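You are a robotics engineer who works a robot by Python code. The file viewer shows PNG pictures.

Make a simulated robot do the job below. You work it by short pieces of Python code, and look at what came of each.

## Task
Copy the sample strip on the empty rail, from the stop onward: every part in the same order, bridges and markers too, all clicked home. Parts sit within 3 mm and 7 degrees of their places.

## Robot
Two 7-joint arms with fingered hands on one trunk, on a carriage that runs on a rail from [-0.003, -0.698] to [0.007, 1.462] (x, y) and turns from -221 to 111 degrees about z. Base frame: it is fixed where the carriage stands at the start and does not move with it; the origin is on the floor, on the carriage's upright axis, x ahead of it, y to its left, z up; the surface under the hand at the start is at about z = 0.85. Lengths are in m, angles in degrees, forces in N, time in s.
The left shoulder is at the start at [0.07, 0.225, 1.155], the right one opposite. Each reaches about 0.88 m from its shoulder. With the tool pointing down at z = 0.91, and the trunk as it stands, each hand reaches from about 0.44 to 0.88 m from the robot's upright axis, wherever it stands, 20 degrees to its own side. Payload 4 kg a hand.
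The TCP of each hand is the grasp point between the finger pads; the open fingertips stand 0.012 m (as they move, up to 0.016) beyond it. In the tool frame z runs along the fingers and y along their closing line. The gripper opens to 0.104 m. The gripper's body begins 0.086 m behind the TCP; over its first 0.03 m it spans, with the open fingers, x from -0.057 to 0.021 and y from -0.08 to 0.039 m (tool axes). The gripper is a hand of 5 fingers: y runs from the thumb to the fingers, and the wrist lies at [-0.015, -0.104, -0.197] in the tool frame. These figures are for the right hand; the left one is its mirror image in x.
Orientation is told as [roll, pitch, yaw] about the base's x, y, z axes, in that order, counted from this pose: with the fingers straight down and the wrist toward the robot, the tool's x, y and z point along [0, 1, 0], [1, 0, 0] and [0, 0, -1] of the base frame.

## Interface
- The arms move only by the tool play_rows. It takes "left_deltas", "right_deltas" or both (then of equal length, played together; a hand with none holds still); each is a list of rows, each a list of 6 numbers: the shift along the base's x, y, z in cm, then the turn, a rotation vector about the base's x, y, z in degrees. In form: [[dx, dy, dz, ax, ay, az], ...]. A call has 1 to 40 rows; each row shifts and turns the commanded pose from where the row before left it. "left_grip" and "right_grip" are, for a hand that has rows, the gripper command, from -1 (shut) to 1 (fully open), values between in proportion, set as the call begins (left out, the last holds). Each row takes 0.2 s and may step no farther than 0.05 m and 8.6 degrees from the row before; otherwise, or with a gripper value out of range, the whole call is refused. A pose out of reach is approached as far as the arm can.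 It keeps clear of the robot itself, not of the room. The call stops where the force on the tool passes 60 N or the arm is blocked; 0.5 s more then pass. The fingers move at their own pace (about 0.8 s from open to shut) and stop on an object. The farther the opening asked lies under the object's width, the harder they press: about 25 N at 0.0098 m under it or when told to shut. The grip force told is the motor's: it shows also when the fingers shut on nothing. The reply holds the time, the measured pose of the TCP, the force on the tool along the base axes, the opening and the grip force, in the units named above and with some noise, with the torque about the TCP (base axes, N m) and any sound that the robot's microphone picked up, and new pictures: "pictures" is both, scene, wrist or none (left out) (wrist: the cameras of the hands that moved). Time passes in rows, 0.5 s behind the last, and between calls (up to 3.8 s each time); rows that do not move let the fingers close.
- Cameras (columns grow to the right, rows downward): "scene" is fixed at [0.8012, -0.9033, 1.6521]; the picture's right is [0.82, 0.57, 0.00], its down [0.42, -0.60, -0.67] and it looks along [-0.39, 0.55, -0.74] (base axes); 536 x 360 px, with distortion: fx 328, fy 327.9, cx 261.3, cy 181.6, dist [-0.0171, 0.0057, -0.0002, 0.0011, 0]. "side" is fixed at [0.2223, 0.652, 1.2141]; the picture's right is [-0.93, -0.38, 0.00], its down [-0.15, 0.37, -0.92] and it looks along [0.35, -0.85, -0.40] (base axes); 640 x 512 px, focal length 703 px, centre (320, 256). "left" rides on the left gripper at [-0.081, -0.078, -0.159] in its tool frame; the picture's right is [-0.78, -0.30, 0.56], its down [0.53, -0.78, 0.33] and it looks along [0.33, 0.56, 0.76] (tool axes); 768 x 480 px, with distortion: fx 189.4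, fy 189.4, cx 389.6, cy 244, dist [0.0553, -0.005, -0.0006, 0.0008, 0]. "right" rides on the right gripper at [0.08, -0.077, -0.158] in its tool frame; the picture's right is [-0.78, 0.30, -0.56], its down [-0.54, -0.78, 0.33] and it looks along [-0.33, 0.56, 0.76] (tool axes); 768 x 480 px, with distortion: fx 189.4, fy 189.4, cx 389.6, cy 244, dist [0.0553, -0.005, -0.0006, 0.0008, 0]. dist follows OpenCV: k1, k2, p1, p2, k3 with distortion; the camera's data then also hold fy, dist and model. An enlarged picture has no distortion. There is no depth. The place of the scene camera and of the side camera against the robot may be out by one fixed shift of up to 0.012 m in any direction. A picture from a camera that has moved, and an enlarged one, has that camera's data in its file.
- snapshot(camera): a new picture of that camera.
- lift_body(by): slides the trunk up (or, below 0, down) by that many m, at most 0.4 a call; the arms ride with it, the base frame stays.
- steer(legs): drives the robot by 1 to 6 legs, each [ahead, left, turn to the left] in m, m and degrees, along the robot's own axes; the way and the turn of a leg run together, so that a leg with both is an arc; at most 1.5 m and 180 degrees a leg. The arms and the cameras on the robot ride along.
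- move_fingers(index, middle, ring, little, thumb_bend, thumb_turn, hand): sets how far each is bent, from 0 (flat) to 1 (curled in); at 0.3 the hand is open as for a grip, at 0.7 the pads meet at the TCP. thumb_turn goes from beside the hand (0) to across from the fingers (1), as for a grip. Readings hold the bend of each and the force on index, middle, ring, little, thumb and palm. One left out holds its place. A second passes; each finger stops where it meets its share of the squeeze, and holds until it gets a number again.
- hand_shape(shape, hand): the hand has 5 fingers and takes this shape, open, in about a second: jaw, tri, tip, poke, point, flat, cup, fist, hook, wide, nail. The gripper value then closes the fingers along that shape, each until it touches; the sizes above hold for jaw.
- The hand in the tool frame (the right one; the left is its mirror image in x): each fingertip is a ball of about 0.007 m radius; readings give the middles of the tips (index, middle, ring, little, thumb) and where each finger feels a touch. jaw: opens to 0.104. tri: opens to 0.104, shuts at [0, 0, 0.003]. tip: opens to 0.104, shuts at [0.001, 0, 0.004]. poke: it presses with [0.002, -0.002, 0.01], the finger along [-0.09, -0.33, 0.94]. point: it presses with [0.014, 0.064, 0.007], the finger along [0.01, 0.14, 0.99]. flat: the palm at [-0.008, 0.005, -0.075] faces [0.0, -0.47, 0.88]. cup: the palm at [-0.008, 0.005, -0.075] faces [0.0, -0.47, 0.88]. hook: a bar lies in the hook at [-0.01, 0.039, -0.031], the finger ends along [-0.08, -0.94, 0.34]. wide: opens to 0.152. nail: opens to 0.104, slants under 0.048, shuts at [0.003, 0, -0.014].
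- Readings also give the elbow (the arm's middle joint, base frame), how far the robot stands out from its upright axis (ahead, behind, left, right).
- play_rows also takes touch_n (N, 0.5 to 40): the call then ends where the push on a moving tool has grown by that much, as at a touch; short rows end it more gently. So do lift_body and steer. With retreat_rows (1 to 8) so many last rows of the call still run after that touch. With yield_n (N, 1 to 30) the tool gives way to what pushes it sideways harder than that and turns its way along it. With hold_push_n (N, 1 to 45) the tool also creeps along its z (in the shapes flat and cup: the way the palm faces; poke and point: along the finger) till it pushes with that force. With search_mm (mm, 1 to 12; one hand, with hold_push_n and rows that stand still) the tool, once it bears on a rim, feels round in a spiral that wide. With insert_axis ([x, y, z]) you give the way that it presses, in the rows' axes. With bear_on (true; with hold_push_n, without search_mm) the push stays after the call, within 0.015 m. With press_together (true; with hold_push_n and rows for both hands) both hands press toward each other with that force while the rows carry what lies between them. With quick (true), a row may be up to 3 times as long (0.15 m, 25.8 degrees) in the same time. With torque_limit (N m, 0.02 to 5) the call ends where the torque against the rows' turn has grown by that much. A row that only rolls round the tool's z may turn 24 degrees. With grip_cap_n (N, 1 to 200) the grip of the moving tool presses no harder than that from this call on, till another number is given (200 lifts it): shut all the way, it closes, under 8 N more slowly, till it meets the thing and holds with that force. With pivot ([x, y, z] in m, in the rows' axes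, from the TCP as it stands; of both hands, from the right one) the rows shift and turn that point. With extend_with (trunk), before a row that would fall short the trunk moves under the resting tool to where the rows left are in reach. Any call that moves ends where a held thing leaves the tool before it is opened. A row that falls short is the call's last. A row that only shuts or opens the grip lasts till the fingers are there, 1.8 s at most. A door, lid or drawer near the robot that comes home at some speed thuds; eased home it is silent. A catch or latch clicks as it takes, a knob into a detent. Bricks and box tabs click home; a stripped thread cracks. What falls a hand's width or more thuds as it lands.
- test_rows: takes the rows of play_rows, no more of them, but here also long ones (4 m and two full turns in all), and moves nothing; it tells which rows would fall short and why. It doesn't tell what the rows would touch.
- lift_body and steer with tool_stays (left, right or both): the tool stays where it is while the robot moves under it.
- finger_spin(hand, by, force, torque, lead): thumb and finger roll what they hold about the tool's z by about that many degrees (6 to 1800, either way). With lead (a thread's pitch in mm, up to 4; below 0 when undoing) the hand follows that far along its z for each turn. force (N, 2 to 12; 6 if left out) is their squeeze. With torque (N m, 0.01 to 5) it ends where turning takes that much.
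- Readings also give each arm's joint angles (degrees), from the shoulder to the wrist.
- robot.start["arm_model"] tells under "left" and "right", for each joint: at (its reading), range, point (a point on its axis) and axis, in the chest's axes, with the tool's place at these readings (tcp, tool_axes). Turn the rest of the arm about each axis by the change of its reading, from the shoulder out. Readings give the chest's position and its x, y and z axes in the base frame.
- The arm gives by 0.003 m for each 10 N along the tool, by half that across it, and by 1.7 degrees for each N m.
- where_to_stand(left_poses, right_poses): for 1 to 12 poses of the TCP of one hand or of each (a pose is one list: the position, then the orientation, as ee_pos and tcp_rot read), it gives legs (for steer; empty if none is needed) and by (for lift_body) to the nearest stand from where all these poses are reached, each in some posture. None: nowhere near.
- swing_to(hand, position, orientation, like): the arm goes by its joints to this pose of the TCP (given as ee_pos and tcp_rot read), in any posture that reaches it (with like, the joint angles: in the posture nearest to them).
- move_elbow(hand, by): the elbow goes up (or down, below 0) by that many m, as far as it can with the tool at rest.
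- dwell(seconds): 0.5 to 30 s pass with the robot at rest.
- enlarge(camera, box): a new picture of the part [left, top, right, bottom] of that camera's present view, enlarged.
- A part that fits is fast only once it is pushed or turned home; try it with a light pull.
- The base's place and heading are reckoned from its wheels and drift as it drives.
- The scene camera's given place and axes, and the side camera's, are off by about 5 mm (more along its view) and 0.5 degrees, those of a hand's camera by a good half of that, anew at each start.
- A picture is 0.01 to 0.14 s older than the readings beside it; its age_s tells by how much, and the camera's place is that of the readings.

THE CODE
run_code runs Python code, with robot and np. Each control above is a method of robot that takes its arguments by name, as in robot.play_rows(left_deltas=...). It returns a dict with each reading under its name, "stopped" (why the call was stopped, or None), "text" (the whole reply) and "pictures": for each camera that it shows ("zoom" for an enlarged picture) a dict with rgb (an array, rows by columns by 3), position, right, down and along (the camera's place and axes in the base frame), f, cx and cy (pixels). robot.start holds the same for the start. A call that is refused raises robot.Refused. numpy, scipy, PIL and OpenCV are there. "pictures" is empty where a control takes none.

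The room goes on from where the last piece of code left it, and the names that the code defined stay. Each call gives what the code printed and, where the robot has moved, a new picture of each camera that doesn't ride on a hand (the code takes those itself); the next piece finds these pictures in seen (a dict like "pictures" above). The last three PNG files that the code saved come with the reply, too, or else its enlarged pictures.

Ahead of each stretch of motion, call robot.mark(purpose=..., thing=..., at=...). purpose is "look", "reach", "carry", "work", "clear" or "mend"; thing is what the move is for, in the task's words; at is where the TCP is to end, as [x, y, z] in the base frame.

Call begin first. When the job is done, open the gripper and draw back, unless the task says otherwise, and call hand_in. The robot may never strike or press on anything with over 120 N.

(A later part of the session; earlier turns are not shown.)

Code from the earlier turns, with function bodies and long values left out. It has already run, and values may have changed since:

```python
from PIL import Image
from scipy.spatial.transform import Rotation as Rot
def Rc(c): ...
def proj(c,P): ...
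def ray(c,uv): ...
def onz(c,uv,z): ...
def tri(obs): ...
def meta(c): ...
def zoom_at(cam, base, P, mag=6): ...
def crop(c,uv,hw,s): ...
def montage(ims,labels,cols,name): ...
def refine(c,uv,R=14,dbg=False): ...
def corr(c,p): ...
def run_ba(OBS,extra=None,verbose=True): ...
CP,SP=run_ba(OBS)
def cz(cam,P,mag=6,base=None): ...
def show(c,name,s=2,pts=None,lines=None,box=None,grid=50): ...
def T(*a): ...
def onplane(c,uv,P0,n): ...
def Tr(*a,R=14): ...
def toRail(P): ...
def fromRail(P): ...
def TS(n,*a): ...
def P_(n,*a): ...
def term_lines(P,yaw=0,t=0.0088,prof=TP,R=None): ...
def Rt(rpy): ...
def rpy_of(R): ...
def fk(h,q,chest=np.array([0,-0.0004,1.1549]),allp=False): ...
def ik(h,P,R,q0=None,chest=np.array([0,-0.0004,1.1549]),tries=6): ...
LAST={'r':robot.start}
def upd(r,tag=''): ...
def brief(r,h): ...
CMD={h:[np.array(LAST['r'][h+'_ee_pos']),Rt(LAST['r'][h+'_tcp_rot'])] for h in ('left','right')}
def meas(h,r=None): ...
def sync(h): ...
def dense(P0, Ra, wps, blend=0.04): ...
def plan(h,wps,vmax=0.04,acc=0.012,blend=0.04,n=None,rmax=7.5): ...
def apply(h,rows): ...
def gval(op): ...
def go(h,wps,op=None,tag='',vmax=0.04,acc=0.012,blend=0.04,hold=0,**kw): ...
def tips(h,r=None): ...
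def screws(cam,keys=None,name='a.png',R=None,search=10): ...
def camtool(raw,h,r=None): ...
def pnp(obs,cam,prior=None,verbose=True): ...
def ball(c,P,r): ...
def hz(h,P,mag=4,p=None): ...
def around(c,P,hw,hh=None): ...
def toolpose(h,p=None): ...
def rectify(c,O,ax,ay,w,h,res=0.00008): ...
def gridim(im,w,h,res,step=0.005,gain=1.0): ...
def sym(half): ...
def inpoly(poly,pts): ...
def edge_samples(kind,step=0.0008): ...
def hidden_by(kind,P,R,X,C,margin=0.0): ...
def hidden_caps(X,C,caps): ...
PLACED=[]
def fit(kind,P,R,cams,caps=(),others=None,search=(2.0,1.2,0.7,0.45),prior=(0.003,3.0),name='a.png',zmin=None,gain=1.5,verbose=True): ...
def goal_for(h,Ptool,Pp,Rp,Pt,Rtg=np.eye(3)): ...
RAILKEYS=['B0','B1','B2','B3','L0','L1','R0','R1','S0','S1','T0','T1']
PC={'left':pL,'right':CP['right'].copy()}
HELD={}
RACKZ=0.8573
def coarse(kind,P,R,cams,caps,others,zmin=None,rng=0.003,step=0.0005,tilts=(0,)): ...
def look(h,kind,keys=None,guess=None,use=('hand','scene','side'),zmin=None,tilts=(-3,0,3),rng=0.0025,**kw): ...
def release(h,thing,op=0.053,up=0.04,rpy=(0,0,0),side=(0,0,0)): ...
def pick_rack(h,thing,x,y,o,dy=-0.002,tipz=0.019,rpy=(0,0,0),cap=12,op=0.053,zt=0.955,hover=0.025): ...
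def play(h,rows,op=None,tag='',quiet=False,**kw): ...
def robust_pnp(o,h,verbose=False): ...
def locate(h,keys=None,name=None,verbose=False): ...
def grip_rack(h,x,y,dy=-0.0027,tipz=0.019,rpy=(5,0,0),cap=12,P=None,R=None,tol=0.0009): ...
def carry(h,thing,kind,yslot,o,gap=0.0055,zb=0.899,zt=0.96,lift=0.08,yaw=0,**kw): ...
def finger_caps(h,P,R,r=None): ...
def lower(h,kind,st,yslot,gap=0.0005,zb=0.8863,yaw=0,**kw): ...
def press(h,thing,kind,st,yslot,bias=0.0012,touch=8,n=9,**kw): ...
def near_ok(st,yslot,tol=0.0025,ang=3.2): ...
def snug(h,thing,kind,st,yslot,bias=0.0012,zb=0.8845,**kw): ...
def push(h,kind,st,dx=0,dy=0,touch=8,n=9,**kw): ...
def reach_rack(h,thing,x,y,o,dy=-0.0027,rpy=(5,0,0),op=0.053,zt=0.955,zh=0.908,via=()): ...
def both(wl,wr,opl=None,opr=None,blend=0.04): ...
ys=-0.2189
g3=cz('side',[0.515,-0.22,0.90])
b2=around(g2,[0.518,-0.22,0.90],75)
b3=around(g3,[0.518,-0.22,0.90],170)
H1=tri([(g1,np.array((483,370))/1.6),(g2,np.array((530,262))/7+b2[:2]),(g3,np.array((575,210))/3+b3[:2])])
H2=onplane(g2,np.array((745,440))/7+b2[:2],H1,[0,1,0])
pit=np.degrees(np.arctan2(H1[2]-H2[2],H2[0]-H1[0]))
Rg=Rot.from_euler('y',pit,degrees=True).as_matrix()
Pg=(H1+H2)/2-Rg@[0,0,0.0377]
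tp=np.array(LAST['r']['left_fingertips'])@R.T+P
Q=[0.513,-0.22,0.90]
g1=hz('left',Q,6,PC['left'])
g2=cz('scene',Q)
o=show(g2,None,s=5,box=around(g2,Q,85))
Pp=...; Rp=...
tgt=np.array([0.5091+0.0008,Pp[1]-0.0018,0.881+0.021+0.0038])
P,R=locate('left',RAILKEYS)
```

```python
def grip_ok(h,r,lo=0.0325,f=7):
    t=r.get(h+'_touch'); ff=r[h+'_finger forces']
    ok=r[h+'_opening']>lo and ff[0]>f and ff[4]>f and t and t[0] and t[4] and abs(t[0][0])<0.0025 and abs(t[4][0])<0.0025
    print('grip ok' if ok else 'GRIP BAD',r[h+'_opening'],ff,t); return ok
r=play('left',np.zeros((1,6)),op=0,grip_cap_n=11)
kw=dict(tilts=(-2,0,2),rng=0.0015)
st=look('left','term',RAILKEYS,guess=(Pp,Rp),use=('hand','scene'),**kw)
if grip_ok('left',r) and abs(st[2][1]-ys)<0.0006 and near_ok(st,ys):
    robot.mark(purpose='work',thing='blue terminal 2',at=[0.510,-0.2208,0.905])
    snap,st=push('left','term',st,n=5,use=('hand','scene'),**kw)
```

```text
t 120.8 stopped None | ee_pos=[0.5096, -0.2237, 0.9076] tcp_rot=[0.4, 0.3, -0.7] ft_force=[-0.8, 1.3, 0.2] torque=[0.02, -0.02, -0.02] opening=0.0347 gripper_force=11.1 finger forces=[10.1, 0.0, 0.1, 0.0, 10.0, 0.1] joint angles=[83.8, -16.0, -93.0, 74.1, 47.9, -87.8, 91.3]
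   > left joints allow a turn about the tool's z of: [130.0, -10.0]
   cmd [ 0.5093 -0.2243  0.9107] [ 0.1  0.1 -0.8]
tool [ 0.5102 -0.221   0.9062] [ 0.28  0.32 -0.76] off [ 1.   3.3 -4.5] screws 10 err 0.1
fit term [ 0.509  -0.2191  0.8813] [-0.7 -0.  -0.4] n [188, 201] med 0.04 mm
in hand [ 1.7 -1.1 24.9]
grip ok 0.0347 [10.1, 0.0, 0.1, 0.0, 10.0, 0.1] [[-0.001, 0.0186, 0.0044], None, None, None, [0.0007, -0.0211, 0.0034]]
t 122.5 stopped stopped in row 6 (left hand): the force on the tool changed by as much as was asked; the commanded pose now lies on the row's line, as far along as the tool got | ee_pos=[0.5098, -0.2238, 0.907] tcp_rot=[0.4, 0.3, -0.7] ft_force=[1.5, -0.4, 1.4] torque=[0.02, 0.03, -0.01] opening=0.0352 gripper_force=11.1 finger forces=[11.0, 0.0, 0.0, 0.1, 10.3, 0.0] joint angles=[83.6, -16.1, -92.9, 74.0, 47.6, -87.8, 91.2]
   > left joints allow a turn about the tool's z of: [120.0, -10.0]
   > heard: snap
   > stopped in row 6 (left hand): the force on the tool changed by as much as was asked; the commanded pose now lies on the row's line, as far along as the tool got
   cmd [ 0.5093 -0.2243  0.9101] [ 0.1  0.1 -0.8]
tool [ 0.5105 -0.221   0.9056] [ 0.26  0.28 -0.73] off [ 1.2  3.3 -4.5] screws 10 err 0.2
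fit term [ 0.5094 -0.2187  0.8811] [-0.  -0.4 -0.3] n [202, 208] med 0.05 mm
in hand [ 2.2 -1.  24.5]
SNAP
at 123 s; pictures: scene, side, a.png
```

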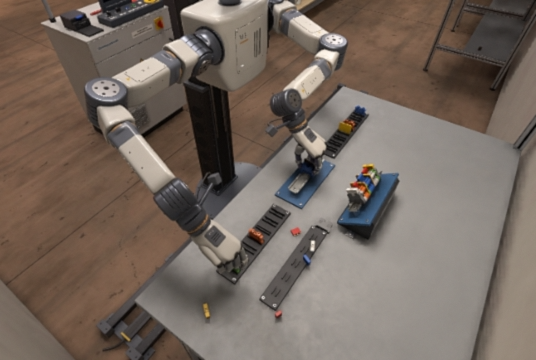

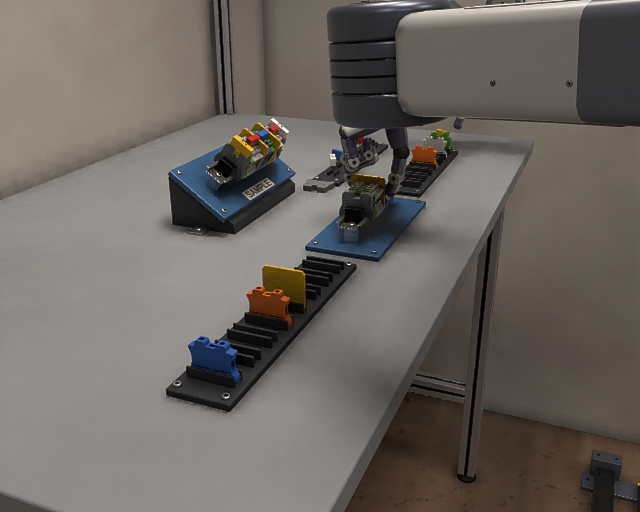

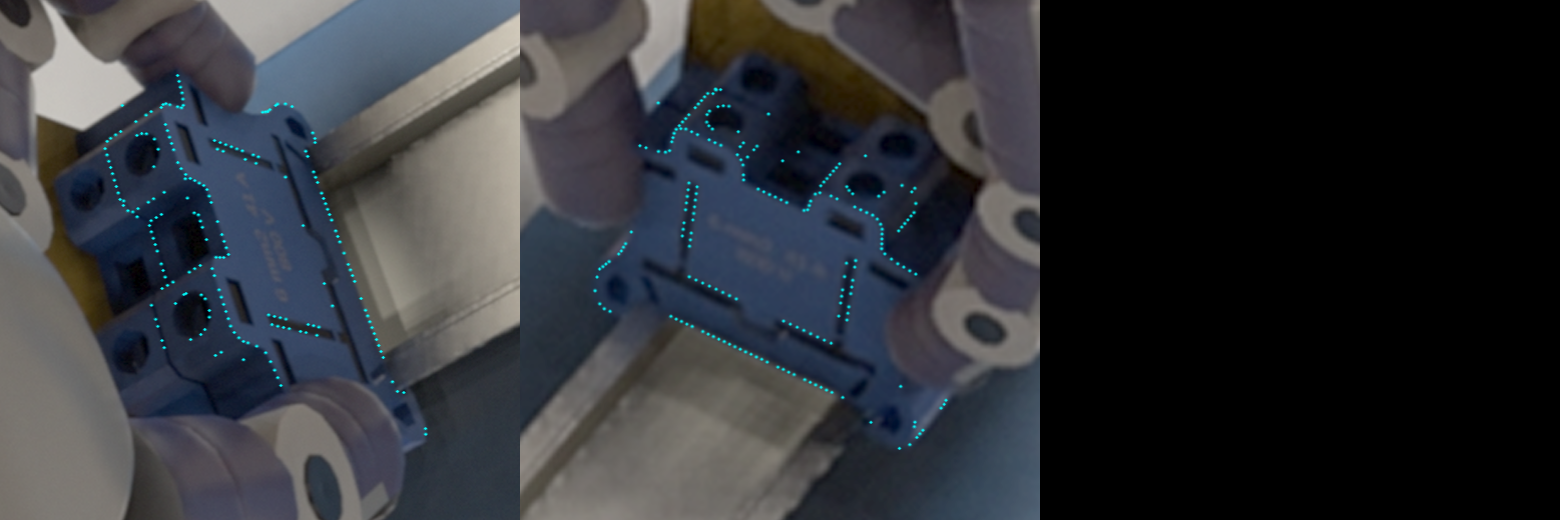

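```python
PLACED.append(('term',st[2],st[3]))
release('left','blue terminal 2',up=0.045,side=(0,-0.001,0))
ys=-0.2276
r=reach_rack('left','blue terminal 3',0.5095,0.2063,np.array([-0.0005,0.0036,-0.0048]),dy=-0.0017,rpy=(0,0,0),zt=0.957)
if r: r=grip_rack('left',0.5095,0.2063,dy=-0.0017,tipz=0.0205,rpy=(0,0,0),cap=12,tol=0.0007)
if r and grip_ok('left',r): st=carry('left','blue terminal 3','term',ys,np.array([0.0008,0.0035,-0.0047]),yaw=-0.3,zt=0.972,lift=0.088,use=('hand','scene','side'))
```

```text
t 127.9 stopped None | ee_pos=[0.5101, 0.2014, 0.9084] tcp_rot=[0.3, 0.1, -0.2] ft_force=[-0.6, 0.6, -0.6] torque=[0.0, 0.01, -0.02] opening=0.0535 gripper_force=0.1 finger forces=[0.0, 0.1, 0.0, 0.0, 0.1, 0.1] joint angles=[81.6, 58.0, -90.7, 124.9, 46.6, -73.4, 73.3]
   > left joints allow a turn about the tool's z of: [230.0, -100.0]
   cmd [0.5108 0.2007 0.9128] [-0.  0.  0.]
tool [0.515  0.2002 0.906 ] [ 0.53  0.22 -1.09] off [ 4.2 -0.5 -6.8] screws 2 err 0.0
tool [0.5042 0.2074 0.8826] [-0.29 -0.1   0.88] off [-1.9  2.3 -5.9] screws 2 err 0.0
grip error mm [-6.1  2.8  1. ] [-0.3 -0.1  0.9]
few screws ['L1']
after nudge [-5.1  0.6  2.9]
t 131.3 stopped None | ee_pos=[0.5061, 0.2029, 0.8858] tcp_rot=[-0.2, -0.1, 0.8] ft_force=[-0.8, -0.6, -0.3] torque=[0.01, 0.02, 0.0] opening=0.0348 gripper_force=12.2 finger forces=[11.3, 0.0, 0.0, 0.1, 11.3, 0.0] joint angles=[78.1, 58.2, -91.6, 125.1, 42.1, -72.1, 76.2]
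   > left joints allow a turn about the tool's z of: [230.0, -100.0]
   cmd [0.5061 0.2023 0.8884] [-0.5 -0.2  1.1]
[[0.0009, 0.0198, 0.0038], None, None, None, [-0.0004, -0.0199, 0.003]]
grip ok 0.0348 [11.3, 0.0, 0.0, 0.1, 11.3, 0.0] [[0.0009, 0.0198, 0.0038], None, None, None, [-0.0004, -0.0199, 0.003]]
t 135.3 stopped None | ee_pos=[0.5085, -0.2372, 0.9251] tcp_rot=[-0.4, -0.2, 0.2] ft_force=[0.3, -0.1, 0.7] torque=[-0.01, 0.02, -0.01] opening=0.035 gripper_force=12.2 finger forces=[11.2, 0.0, 0.0, 0.0, 11.1, 0.1] joint angles=[84.4, -18.4, -91.7, 71.5, 47.8, -88.6, 91.5]
   > left joints allow a turn about the tool's z of: [120.0, 0.0]
   cmd [ 0.5093 -0.2377  0.9309] [-0.3 -0.2  0.6]
tool [ 0.5097 -0.2351  0.9228] [-0.41 -0.2   0.27] off [ 0.4  2.6 -8.1] screws 10 err 0.2
fit term [ 0.5097 -0.2323  0.8977] [ 0.4 -0.  -1. ] n [163, 196, 162] med 0.06 mm
in hand [ 3.  -0.1 25.1]
at 135 s; pictures: scene, side, a.png
```

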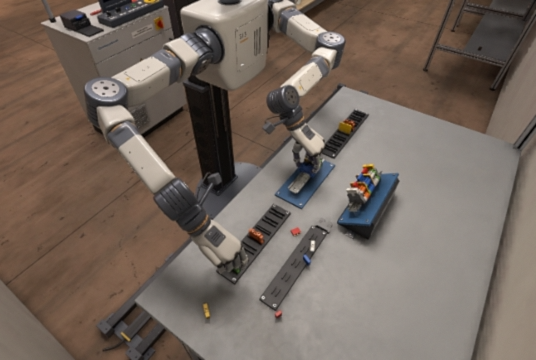

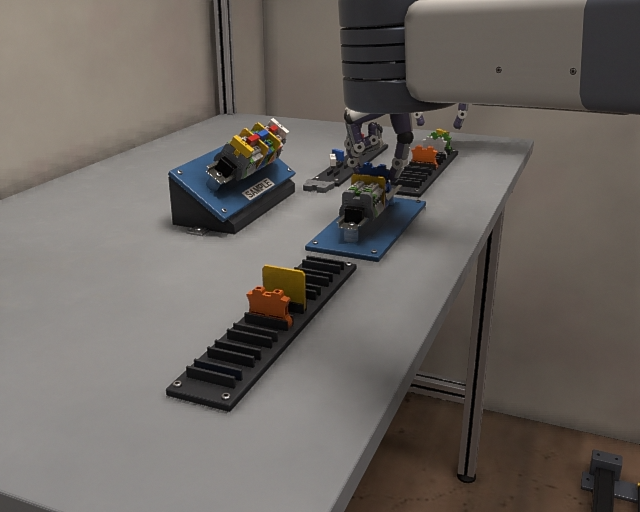

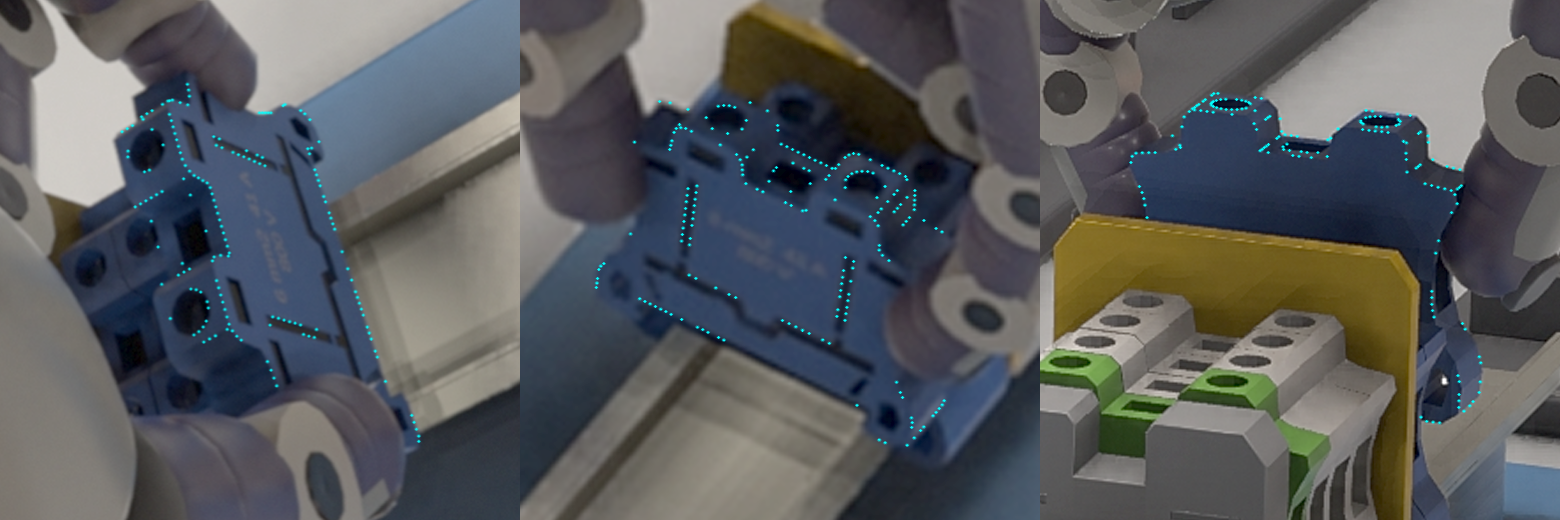

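```python
NS={'n':0}
def locate(h,keys=None,name=None,verbose=False):
    o,raw,_=screws(h,keys or list(SP),name=name); e=None
    if len(o)>=4: p,o,e=robust_pnp(o,h,verbose)
    NS['n']=len(o)
    if len(o)<4 or e.max()>0.7:
        NS['n']=0; print('FEW SCREWS',[q[1] for q in o]); PC[h]=CP[h].copy(); return toolpose(h,PC[h])
    PC[h]=p; P,R=toolpose(h,p); print('tool',P,rpy_of(R).round(2),'off',((P-CMD[h][0])*1000).round(1),'screws',len(o),'err %.1f'%e.max()); return P,R
def seat(h,thing,kind,st,ys,yaw=0,**kw):
    kw=dict(tilts=(-2,0,2),rng=0.0015)|kw
    st=lower(h,kind,st,ys,gap=0.0008,zb=0.8853,yaw=yaw,**kw)
    if not near_ok(st,ys,0.0035): return False,st
    st=snug(h,thing,kind,st,ys,bias=0.0005,zb=0.8832,**kw)
    if not(abs(st[2][1]-ys)<0.0008 and near_ok(st,ys)): return False,st
    return push(h,kind,st,n=7,dy=(ys-st[2][1])*0.8,**kw)
snap,st=seat('left','blue terminal 3','term',st,ys,yaw=-0.3)
```

```text
F [0.6, 0.4, 0.0] None
tool [ 0.5093 -0.2314  0.9109] [-0.43 -0.18  0.77] off [ 0.6  2.3 -7.7] screws 10 err 0.2
fit term [ 0.5093 -0.2285  0.8856] [ 0.5 -0.  -0.6] n [170, 231, 131] med 0.06 mm
in hand [ 3.1 -0.1 25.3]
F [0.4, -0.9, -0.6] None False
tool [ 0.5094 -0.2298  0.9088] [-0.45 -0.17  0.79] off [ 0.8  2.4 -7.5] screws 10 err 0.1
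fit term [ 0.5093 -0.2269  0.8843] [ 1.2  0.1 -0.4] n [70, 184, 112] med 0.07 mm
in hand [ 3.1 -0.1 24.4]
t 139.5 stopped stopped in row 8 (left hand): the force on the tool changed by as much as was asked; the commanded pose now lies on the row's line, as far along as the tool got | ee_pos=[0.5093, -0.2323, 0.909] tcp_rot=[-0.4, -0.2, 0.7] ft_force=[0.6, -0.3, 2.3] torque=[0.01, 0.0, 0.03] opening=0.0348 gripper_force=12.1 finger forces=[11.8, 0.0, 0.1, 0.1, 11.6, 0.0] joint angles=[81.8, -17.7, -91.5, 72.2, 45.0, -89.1, 91.9]
   > left joints allow a turn about the tool's z of: [120.0, -10.0]
   > heard: snap
   > stopped in row 8 (left hand): the force on the tool changed by as much as was asked; the commanded pose now lies on the row's line, as far along as the tool got
   cmd [ 0.5086 -0.2328  0.9149] [-0.7 -0.1  1.4]
tool [ 0.5092 -0.2302  0.9059] [-0.48 -0.26  0.8 ] off [ 0.6  2.6 -8.9] screws 10 err 0.2
fit term [ 0.5092 -0.2275  0.881 ] [-0.  -0.2 -0.5] n [195, 196, 48] med 0.05 mm
in hand [ 3.  -0.1 24.9]
SNAP
at 139 s; pictures: scene, side, a.png
```

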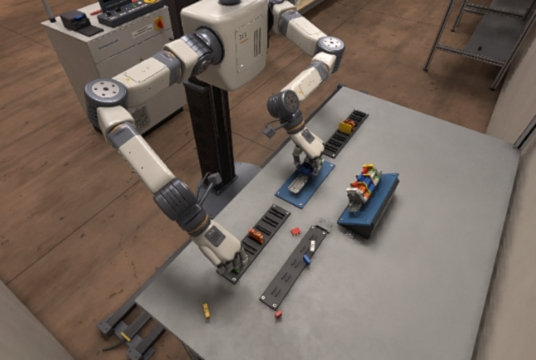

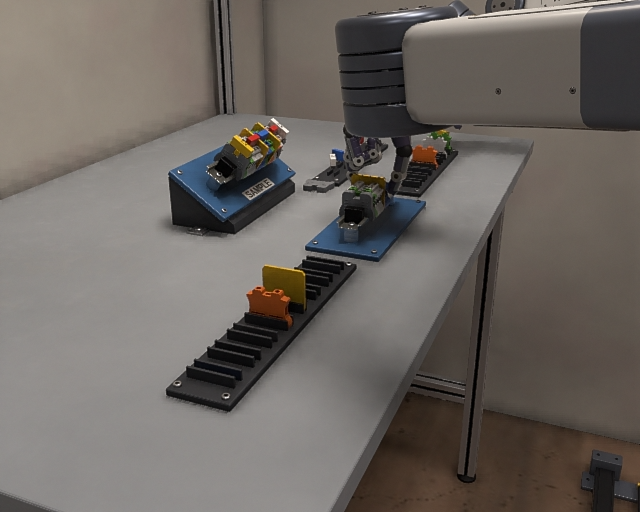

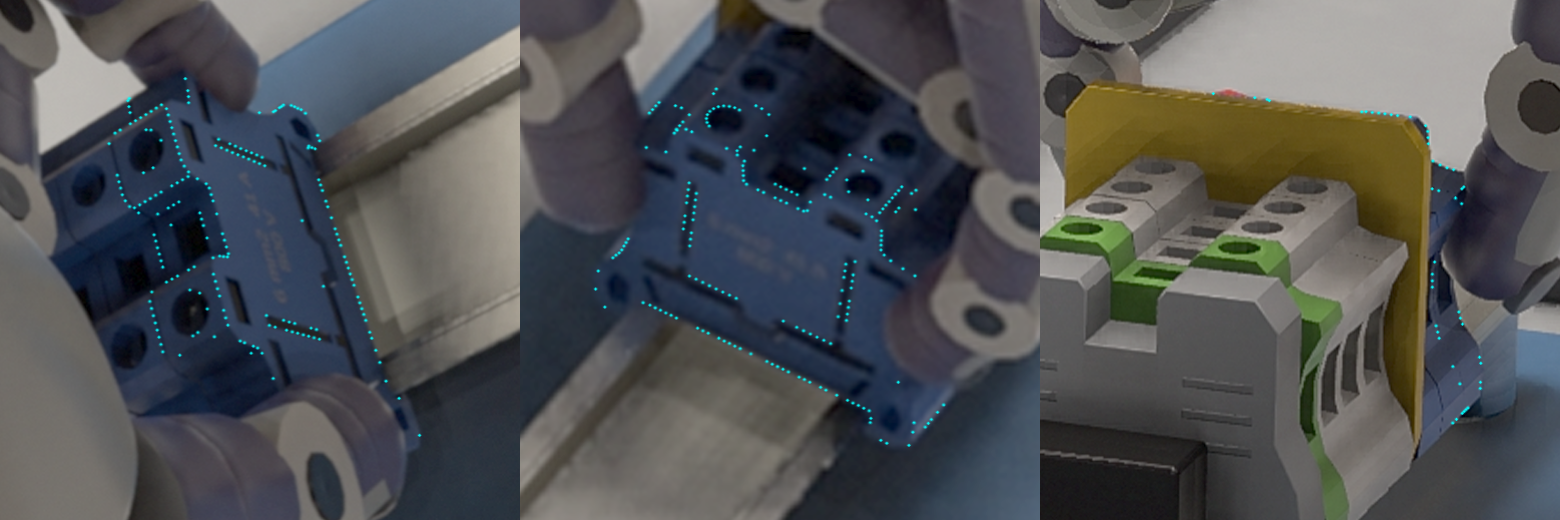

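```python
PLACED.append(('term',st[2],st[3]))
r=LAST['r']; print(r['chest position'],r['right_ee_pos'],CMD['right'][0])
OFFS={'left':st[0]-CMD['left'][0]}
_loc=locate
def locate(h,keys=None,name=None,verbose=False):
    P,R=_loc(h,keys,name,verbose)
    if NS['n']: OFFS[h]=P-CMD[h][0]
    return P,R
def look(h,kind,keys=None,guess=None,use=('hand','scene','side'),zmin=None,tilts=(-3,0,3),rng=0.0025,**kw):
    oh='left' if h=='right' else 'right'
    if 'other' in use: locate(oh)
    P,R=locate(h,keys or list(SP))
    if guess is None: a,b=HELD[h]; guess=(P+R@a,R@b)
    Q=guess[0]+guess[1]@[0,0,0.018 if kind in('term','plate','clamp') else 0.01]
    cams=[hz(h,Q,5,PC[h]) if u=='hand' else hz(oh,Q,6,PC[oh]) if u=='other' else cz(u,Q) for u in use]; caps=finger_caps(h,P,R)
    g=coarse(kind,np.array(guess[0]),guess[1],cams,caps,PLACED,zmin,rng=rng,tilts=tilts)
    Pp,Rp=fit(kind,g[0],g[1],cams,caps,search=(0.8,0.6,0.45,0.4),zmin=zmin,**kw); HELD[h]=(R.T@(Pp-P),R.T@Rp); print('in hand',(HELD[h][0]*1000).round(1))
    return P,R,Pp,Rp
release('left','blue terminal 3',up=0.045,side=(0,-0.001,0))
r=reach_rack('left','yellow plate 2',0.5095,0.0624,OFFS['left']+[-0.001,0,0.001],dy=0.0003,rpy=(0,0,0),op=0.059,zt=0.96,zh=0.915)
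P,R=locate('right',name='a.png',verbose=True)
```

```text
[-0.0011, 0.0004, 1.161] [0.5094, -0.6165, 0.9166] [ 0.5077 -0.617   0.918 ]
t 144.2 stopped None | ee_pos=[0.5117, 0.0608, 0.9156] tcp_rot=[-0.1, 0.2, -0.1] ft_force=[1.2, -0.3, 0.3] torque=[0.01, 0.01, 0.03] opening=0.0576 gripper_force=0.0 finger forces=[0.0, 0.0, 0.0, 0.0, 0.0, 0.0] joint angles=[82.0, 33.0, -89.3, 118.7, 45.5, -87.2, 86.4]
   > left joints allow a turn about the tool's z of: [240.0, -100.0]
   cmd [0.5107 0.0598 0.9229] [-0.  0.  0.]
['B3', 'R1', 'R3', 'S0', 'S1', 'S2', 'S3'] [0.1 0.1 0.2 0.2 0.1 0.2 0.1]
tool [ 0.5122 -0.6144  0.9146] [ 5.08 -0.08 -0.04] off [ 4.5  2.6 -3.4] screws 7 err 0.2
at 144 s; pictures: scene, side, a.png
```

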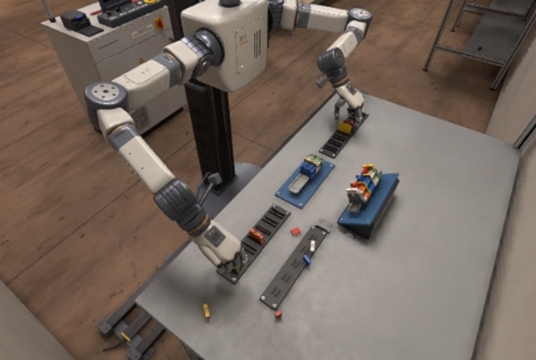

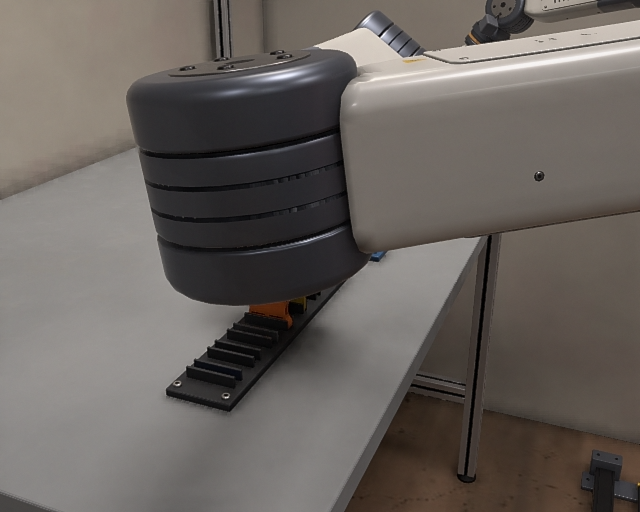

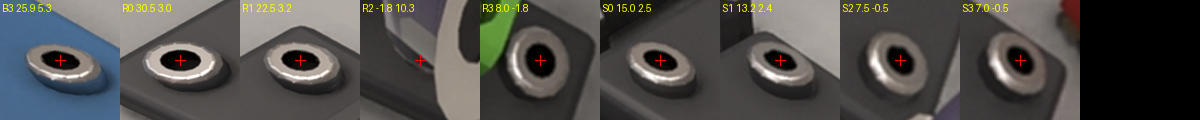

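```python
ys=-0.2364
robot.mark(purpose='reach',thing='green terminal 2',at=[0.5098,-0.6137,0.880])
r=grip_rack('right',0.509,-0.6111,dy=-0.0022,rpy=(5,0,0),cap=12,P=P,R=R,tol=0.0009)
if r and grip_ok('right',r): st=carry('right','green terminal 2','term',ys,np.array([0.0016,0.0022,-0.003]),yaw=-0.3,zt=0.962,use=('hand','scene','other'))
```

```text
tool [ 0.5097 -0.6129  0.8803] [ 5.07 -0.05 -0.03] off [ 4.4  3.3 -3.2] screws 8 err 0.3
grip error mm [-0.1  0.7  0.2] [ 5.1 -0.  -0. ]
t 147.0 stopped None | ee_pos=[0.5065, -0.6152, 0.8806] tcp_rot=[5.0, -0.1, 0.0] ft_force=[0.1, 0.2, -0.6] torque=[0.01, -0.02, 0.05] opening=0.034 gripper_force=12.0 finger forces=[11.1, 0.1, 0.0, 0.0, 11.2, 0.0] joint angles=[-36.0, 96.8, 14.3, 76.3, 121.0, -36.1, -23.6]
   > right joints allow a turn about the tool's z of: [130.0, -30.0]
   cmd [ 0.5053 -0.6163  0.8834] [4.9 0.1 0. ]
[[-0.0001, 0.0189, 0.0042], None, None, None, [-0.0002, -0.0219, 0.0028]]
grip ok 0.034 [11.1, 0.1, 0.0, 0.0, 11.2, 0.0] [[-0.0001, 0.0189, 0.0042], None, None, None, [-0.0002, -0.0219, 0.0028]]
t 150.5 stopped None | ee_pos=[0.5089, -0.2452, 0.922] tcp_rot=[5.0, -0.1, 0.0] ft_force=[-0.7, 0.2, 1.0] torque=[0.01, -0.05, 0.01] opening=0.0335 gripper_force=12.3 finger forces=[11.1, 0.1, 0.0, 0.0, 11.1, 0.0] joint angles=[-49.1, 125.3, 31.5, 125.0, 52.5, -41.9, 87.7]
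   > right joints allow a turn about the tool's z of: [100.0, -30.0]
   cmd [ 0.5085 -0.2459  0.925 ] [ 5.1 -0.  -0.3]
tool [0.5107 0.0624 0.913 ] [-0.09  0.16 -0.2 ] off [ 0.1  2.6 -9.9] screws 7 err 0.3
tool [ 0.5089 -0.2434  0.9209] [ 5.01 -0.06 -0.06] off [ 0.4  2.5 -4.1] screws 7 err 0.2
fit term [ 0.5075 -0.2423  0.898 ] [-0.5 -0.1 -0.4] n [204, 34, 0] med 0.04 mm
in hand [-0.9 -1.4 22.9]
at 151 s; pictures: scene, side, a.png
```

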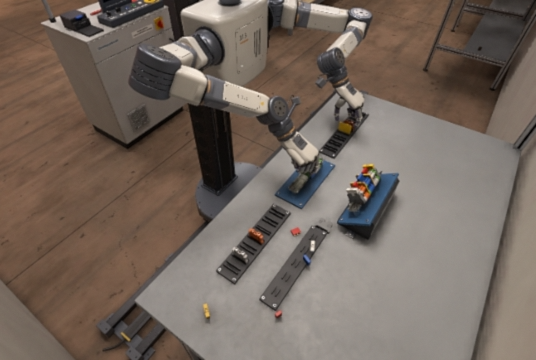

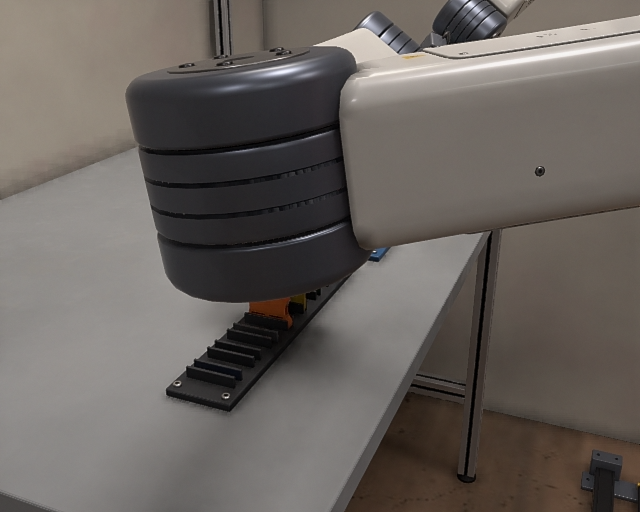

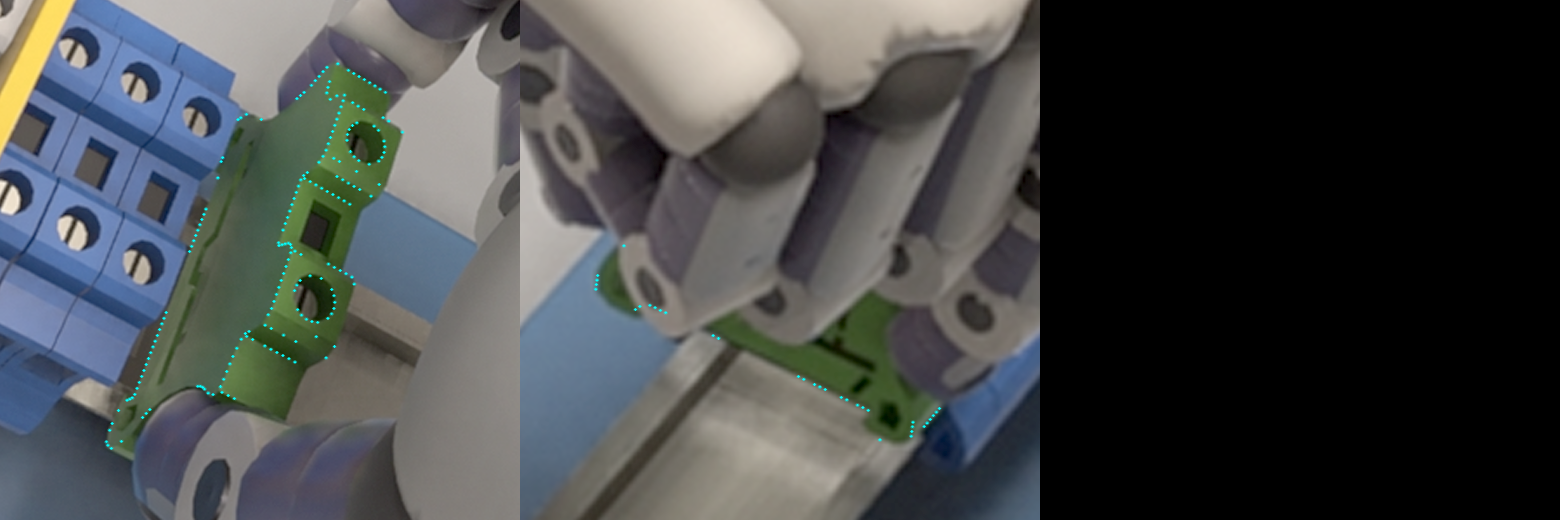

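```python
snap,st=seat('right','green terminal 2','term',st,ys,yaw=-0.3,use=('hand','scene'))
```

```text
F [-0.2, 0.5, -0.6] None
tool [ 0.5127 -0.2391  0.9093] [ 5.42  0.23 -0.55] off [ 2.5  1.9 -2.9] screws 8 err 0.3
fit term [ 0.511  -0.2385  0.8868] [-0.7  0.5  0.3] n [129, 30] med 0.04 mm
in hand [-1.6 -1.6 22.5]
at 152 s; pictures: scene, side, a.png
```

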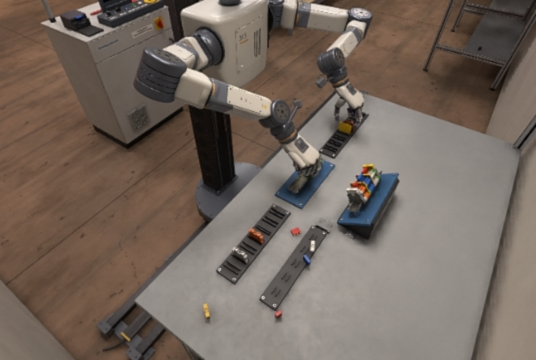

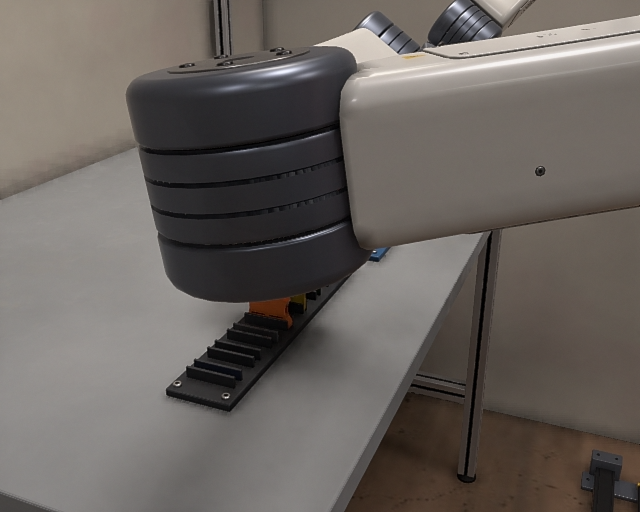

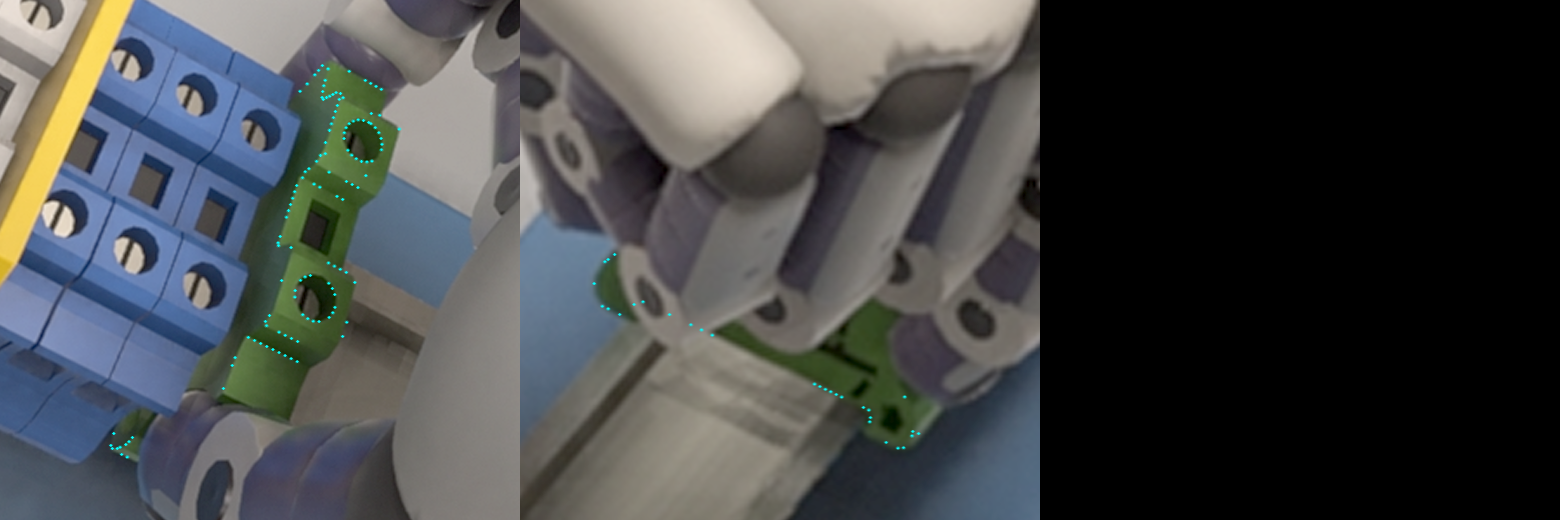

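```python
kw=dict(tilts=(-2,0,2),rng=0.0015,use=('hand','scene'))
robot.mark(purpose='work',thing='green terminal 2',at=[0.5108,-0.2372,0.9035])
r=play('right',[[-0.14,0.03,-0.05,0,0,-0.3],[-0.05,0.05,-0.15,0,0,0],[0,0.09,-0.18,0,0,0]],quiet=True); print(r['right_ft_force'],r['right_touch'],r['right_finger forces'])
st=look('right','term',RAILKEYS,**kw)
```

```text
[-1.0, -0.1, 0.4] [[-0.0008, 0.0193, 0.0042], None, None, None, [-0.0008, -0.0215, 0.0029]] [11.4, 0.0, 0.0, 0.1, 11.4, 0.0]
tool [ 0.5106 -0.2374  0.9053] [ 5.42  0.29 -0.55] off [ 2.3  1.8 -3.1] screws 8 err 0.2
fit term [ 0.509  -0.2367  0.8827] [-0.4  0.5  0.4] n [136, 32] med 0.05 mm
in hand [-1.5 -1.5 22.6]
at 153 s; pictures: scene, side, a.png
```

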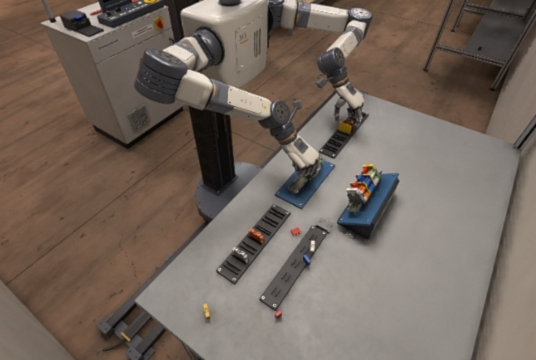

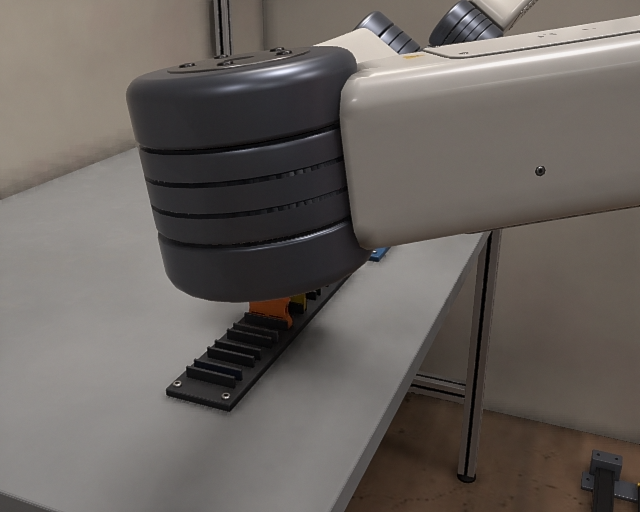

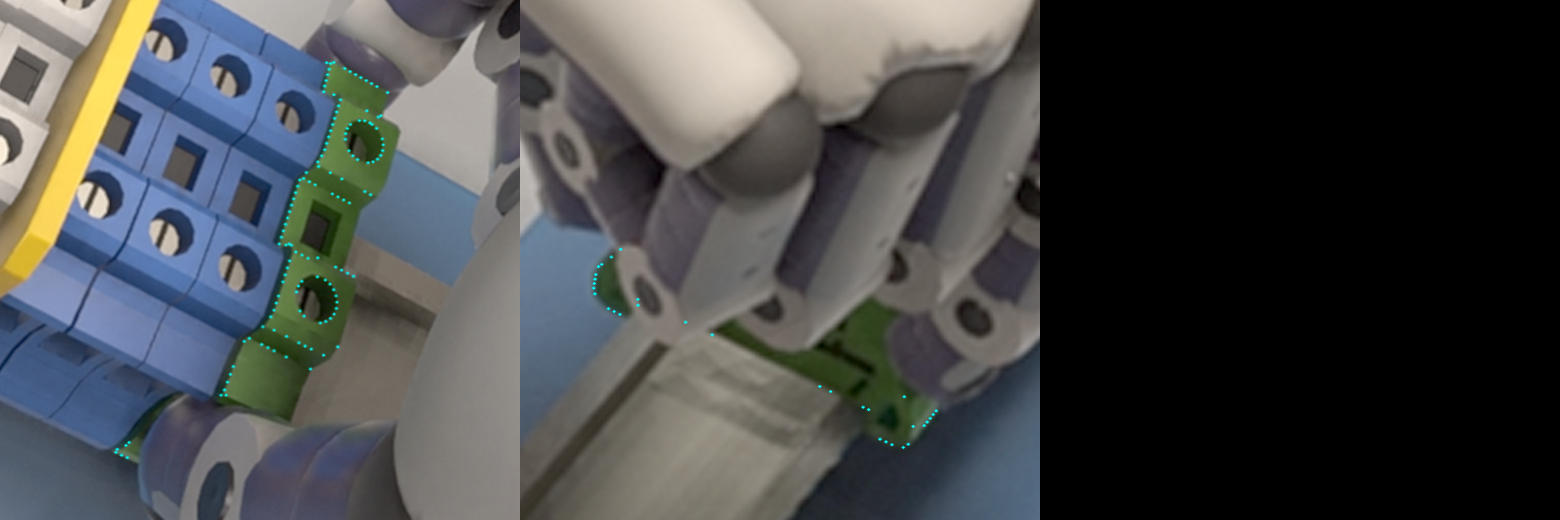

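```python
snap,st=push('right','term',st,dy=0.0003,n=7,**kw)
```

```text
t 154.4 stopped stopped in row 7 (right hand): the force on the tool changed by as much as was asked; the commanded pose now lies on the row's line, as far along as the tool got | ee_pos=[0.5101, -0.2381, 0.9042] tcp_rot=[5.4, -0.1, -0.6] ft_force=[-0.6, -1.1, 2.1] torque=[-0.02, 0.0, 0.03] opening=0.0334 gripper_force=12.1 finger forces=[11.9, 0.0, 0.0, 0.1, 11.9, 0.0] joint angles=[-53.5, 126.3, 33.0, 124.3, 48.2, -42.1, 92.0]
   > right joints allow a turn about the tool's z of: [80.0, -40.0]
   > heard: snap
   > stopped in row 7 (right hand): the force on the tool changed by as much as was asked; the commanded pose now lies on the row's line, as far along as the tool got
   cmd [ 0.5083 -0.239   0.9069] [ 5.5  0.1 -0.5]
tool [ 0.5106 -0.2372  0.9036] [ 5.45 -0.08 -0.56] off [ 2.3  1.7 -3.4] screws 8 err 0.1
fit term [ 0.5092 -0.2363  0.881 ] [-0.  -0.1 -0.1] n [138, 37] med 0.04 mm
in hand [-1.2 -1.5 22.5]
SNAP
at 154 s; pictures: scene, side, a.png
```

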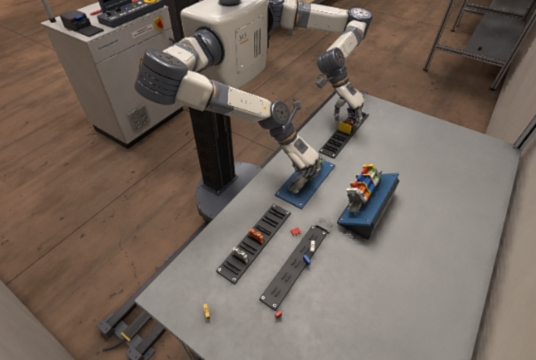

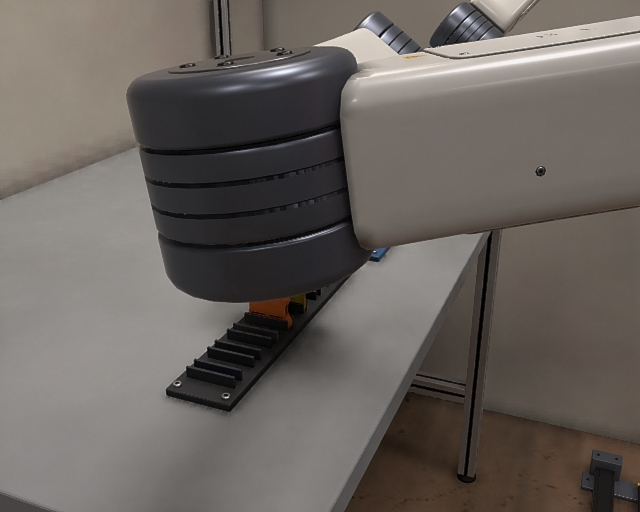

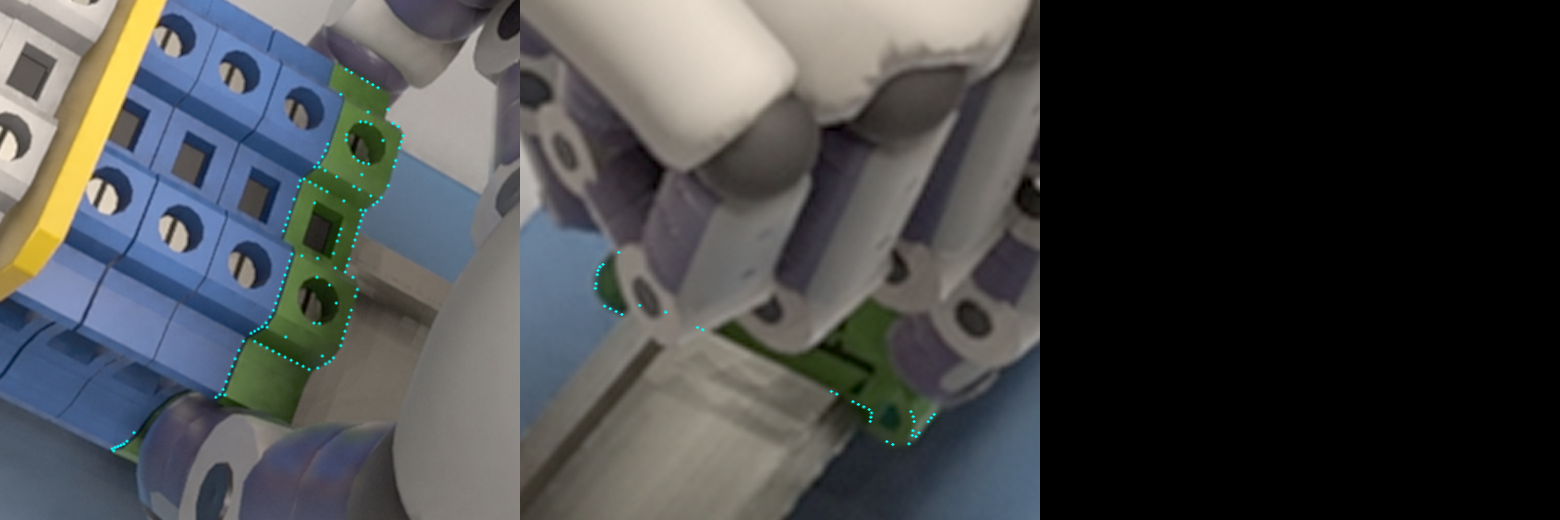

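```python
PLACED.append(('term',st[2],st[3]))
release('right','green terminal 2',rpy=(5,0,0),up=0.045,side=(0,-0.001,0))
r=reach_rack('right','orange terminal',0.5089,-0.5033,np.array([0.003,0.0025,-0.0035]),dy=-0.0028,rpy=(6,0,0),zt=0.957,zh=0.912)
P,R,Pp,Rp=look('left','plate',guess=(np.array([0.5095,0.0624,RACKZ]),np.eye(3)),zmin=0.869,tilts=(-2,0,2),use=('hand','scene'))
print('y at grip height',(Pp+Rp@[0,0,0.023]))
for y in (-0.255,-0.262,-0.270):
    rows=plan('left',[((0.5098,0.06,0.975),None),((0.5098,y-0.003,0.98),None),((0.5098,y-0.001,0.935),None),((0.5098,y+0.006,0.91),None)],blend=0.02)
    print(y,robot.test_rows(left_deltas=rows.tolist())['text'].split('\n')[0])
```

```text
t 159.0 stopped None | ee_pos=[0.5082, -0.5083, 0.9116] tcp_rot=[6.2, -0.3, 0.1] ft_force=[0.1, -0.1, 0.4] torque=[0.0, -0.01, -0.04] opening=0.0532 gripper_force=0.0 finger forces=[0.0, 0.1, 0.0, 0.1, 0.0, 0.1] joint angles=[-8.5, 83.0, 5.8, 97.7, 83.8, -50.5, 8.5]
   > right joints allow a turn about the tool's z of: [170.0, -160.0]
   cmd [ 0.5067 -0.5089  0.9155] [6. 0. 0.]
tool [0.5107 0.0623 0.9131] [-0.08  0.16 -0.19] off [ 0.1  2.5 -9.9] screws 7 err 0.2
fit plate [0.5094 0.0629 0.8569] [ 0.2 -0.1  0.4] n [124, 147] med 0.03 mm
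in hand [ 0.7 -1.1 56.2]
y at grip height [0.5094 0.0629 0.8799]
-0.255 left hand would fall short: row 11 (row 11: the arm would meet the robot's body; short by 0.003 m and 0.0 degrees; another posture of the arm reaches the last pose; with extend_with the robot looks for a place from which the rows are in reach)
-0.262 left hand would fall short: row 11 (row 11: the arm would meet the robot's body; short by 0.011 m and 0.0 degrees; no clear posture reaches the last pose from here; it does with the tool turned by [-11.0, -11.0, 0.0] degrees about the base axes; with extend_with the robot looks for a place from which the rows are in reach)
-0.27 left hand would fall short: row 12 (row 12: the arm would meet the robot's body; short by 0.021 m and 0.0 degrees; no clear posture reaches the last pose from here; it does with the tool turned by [-11.0, -11.0, 0.0] degrees about the base axes; with extend_with the robot looks for a place from which the rows are in reach)
at 159 s; pictures: scene, side, a.png
```

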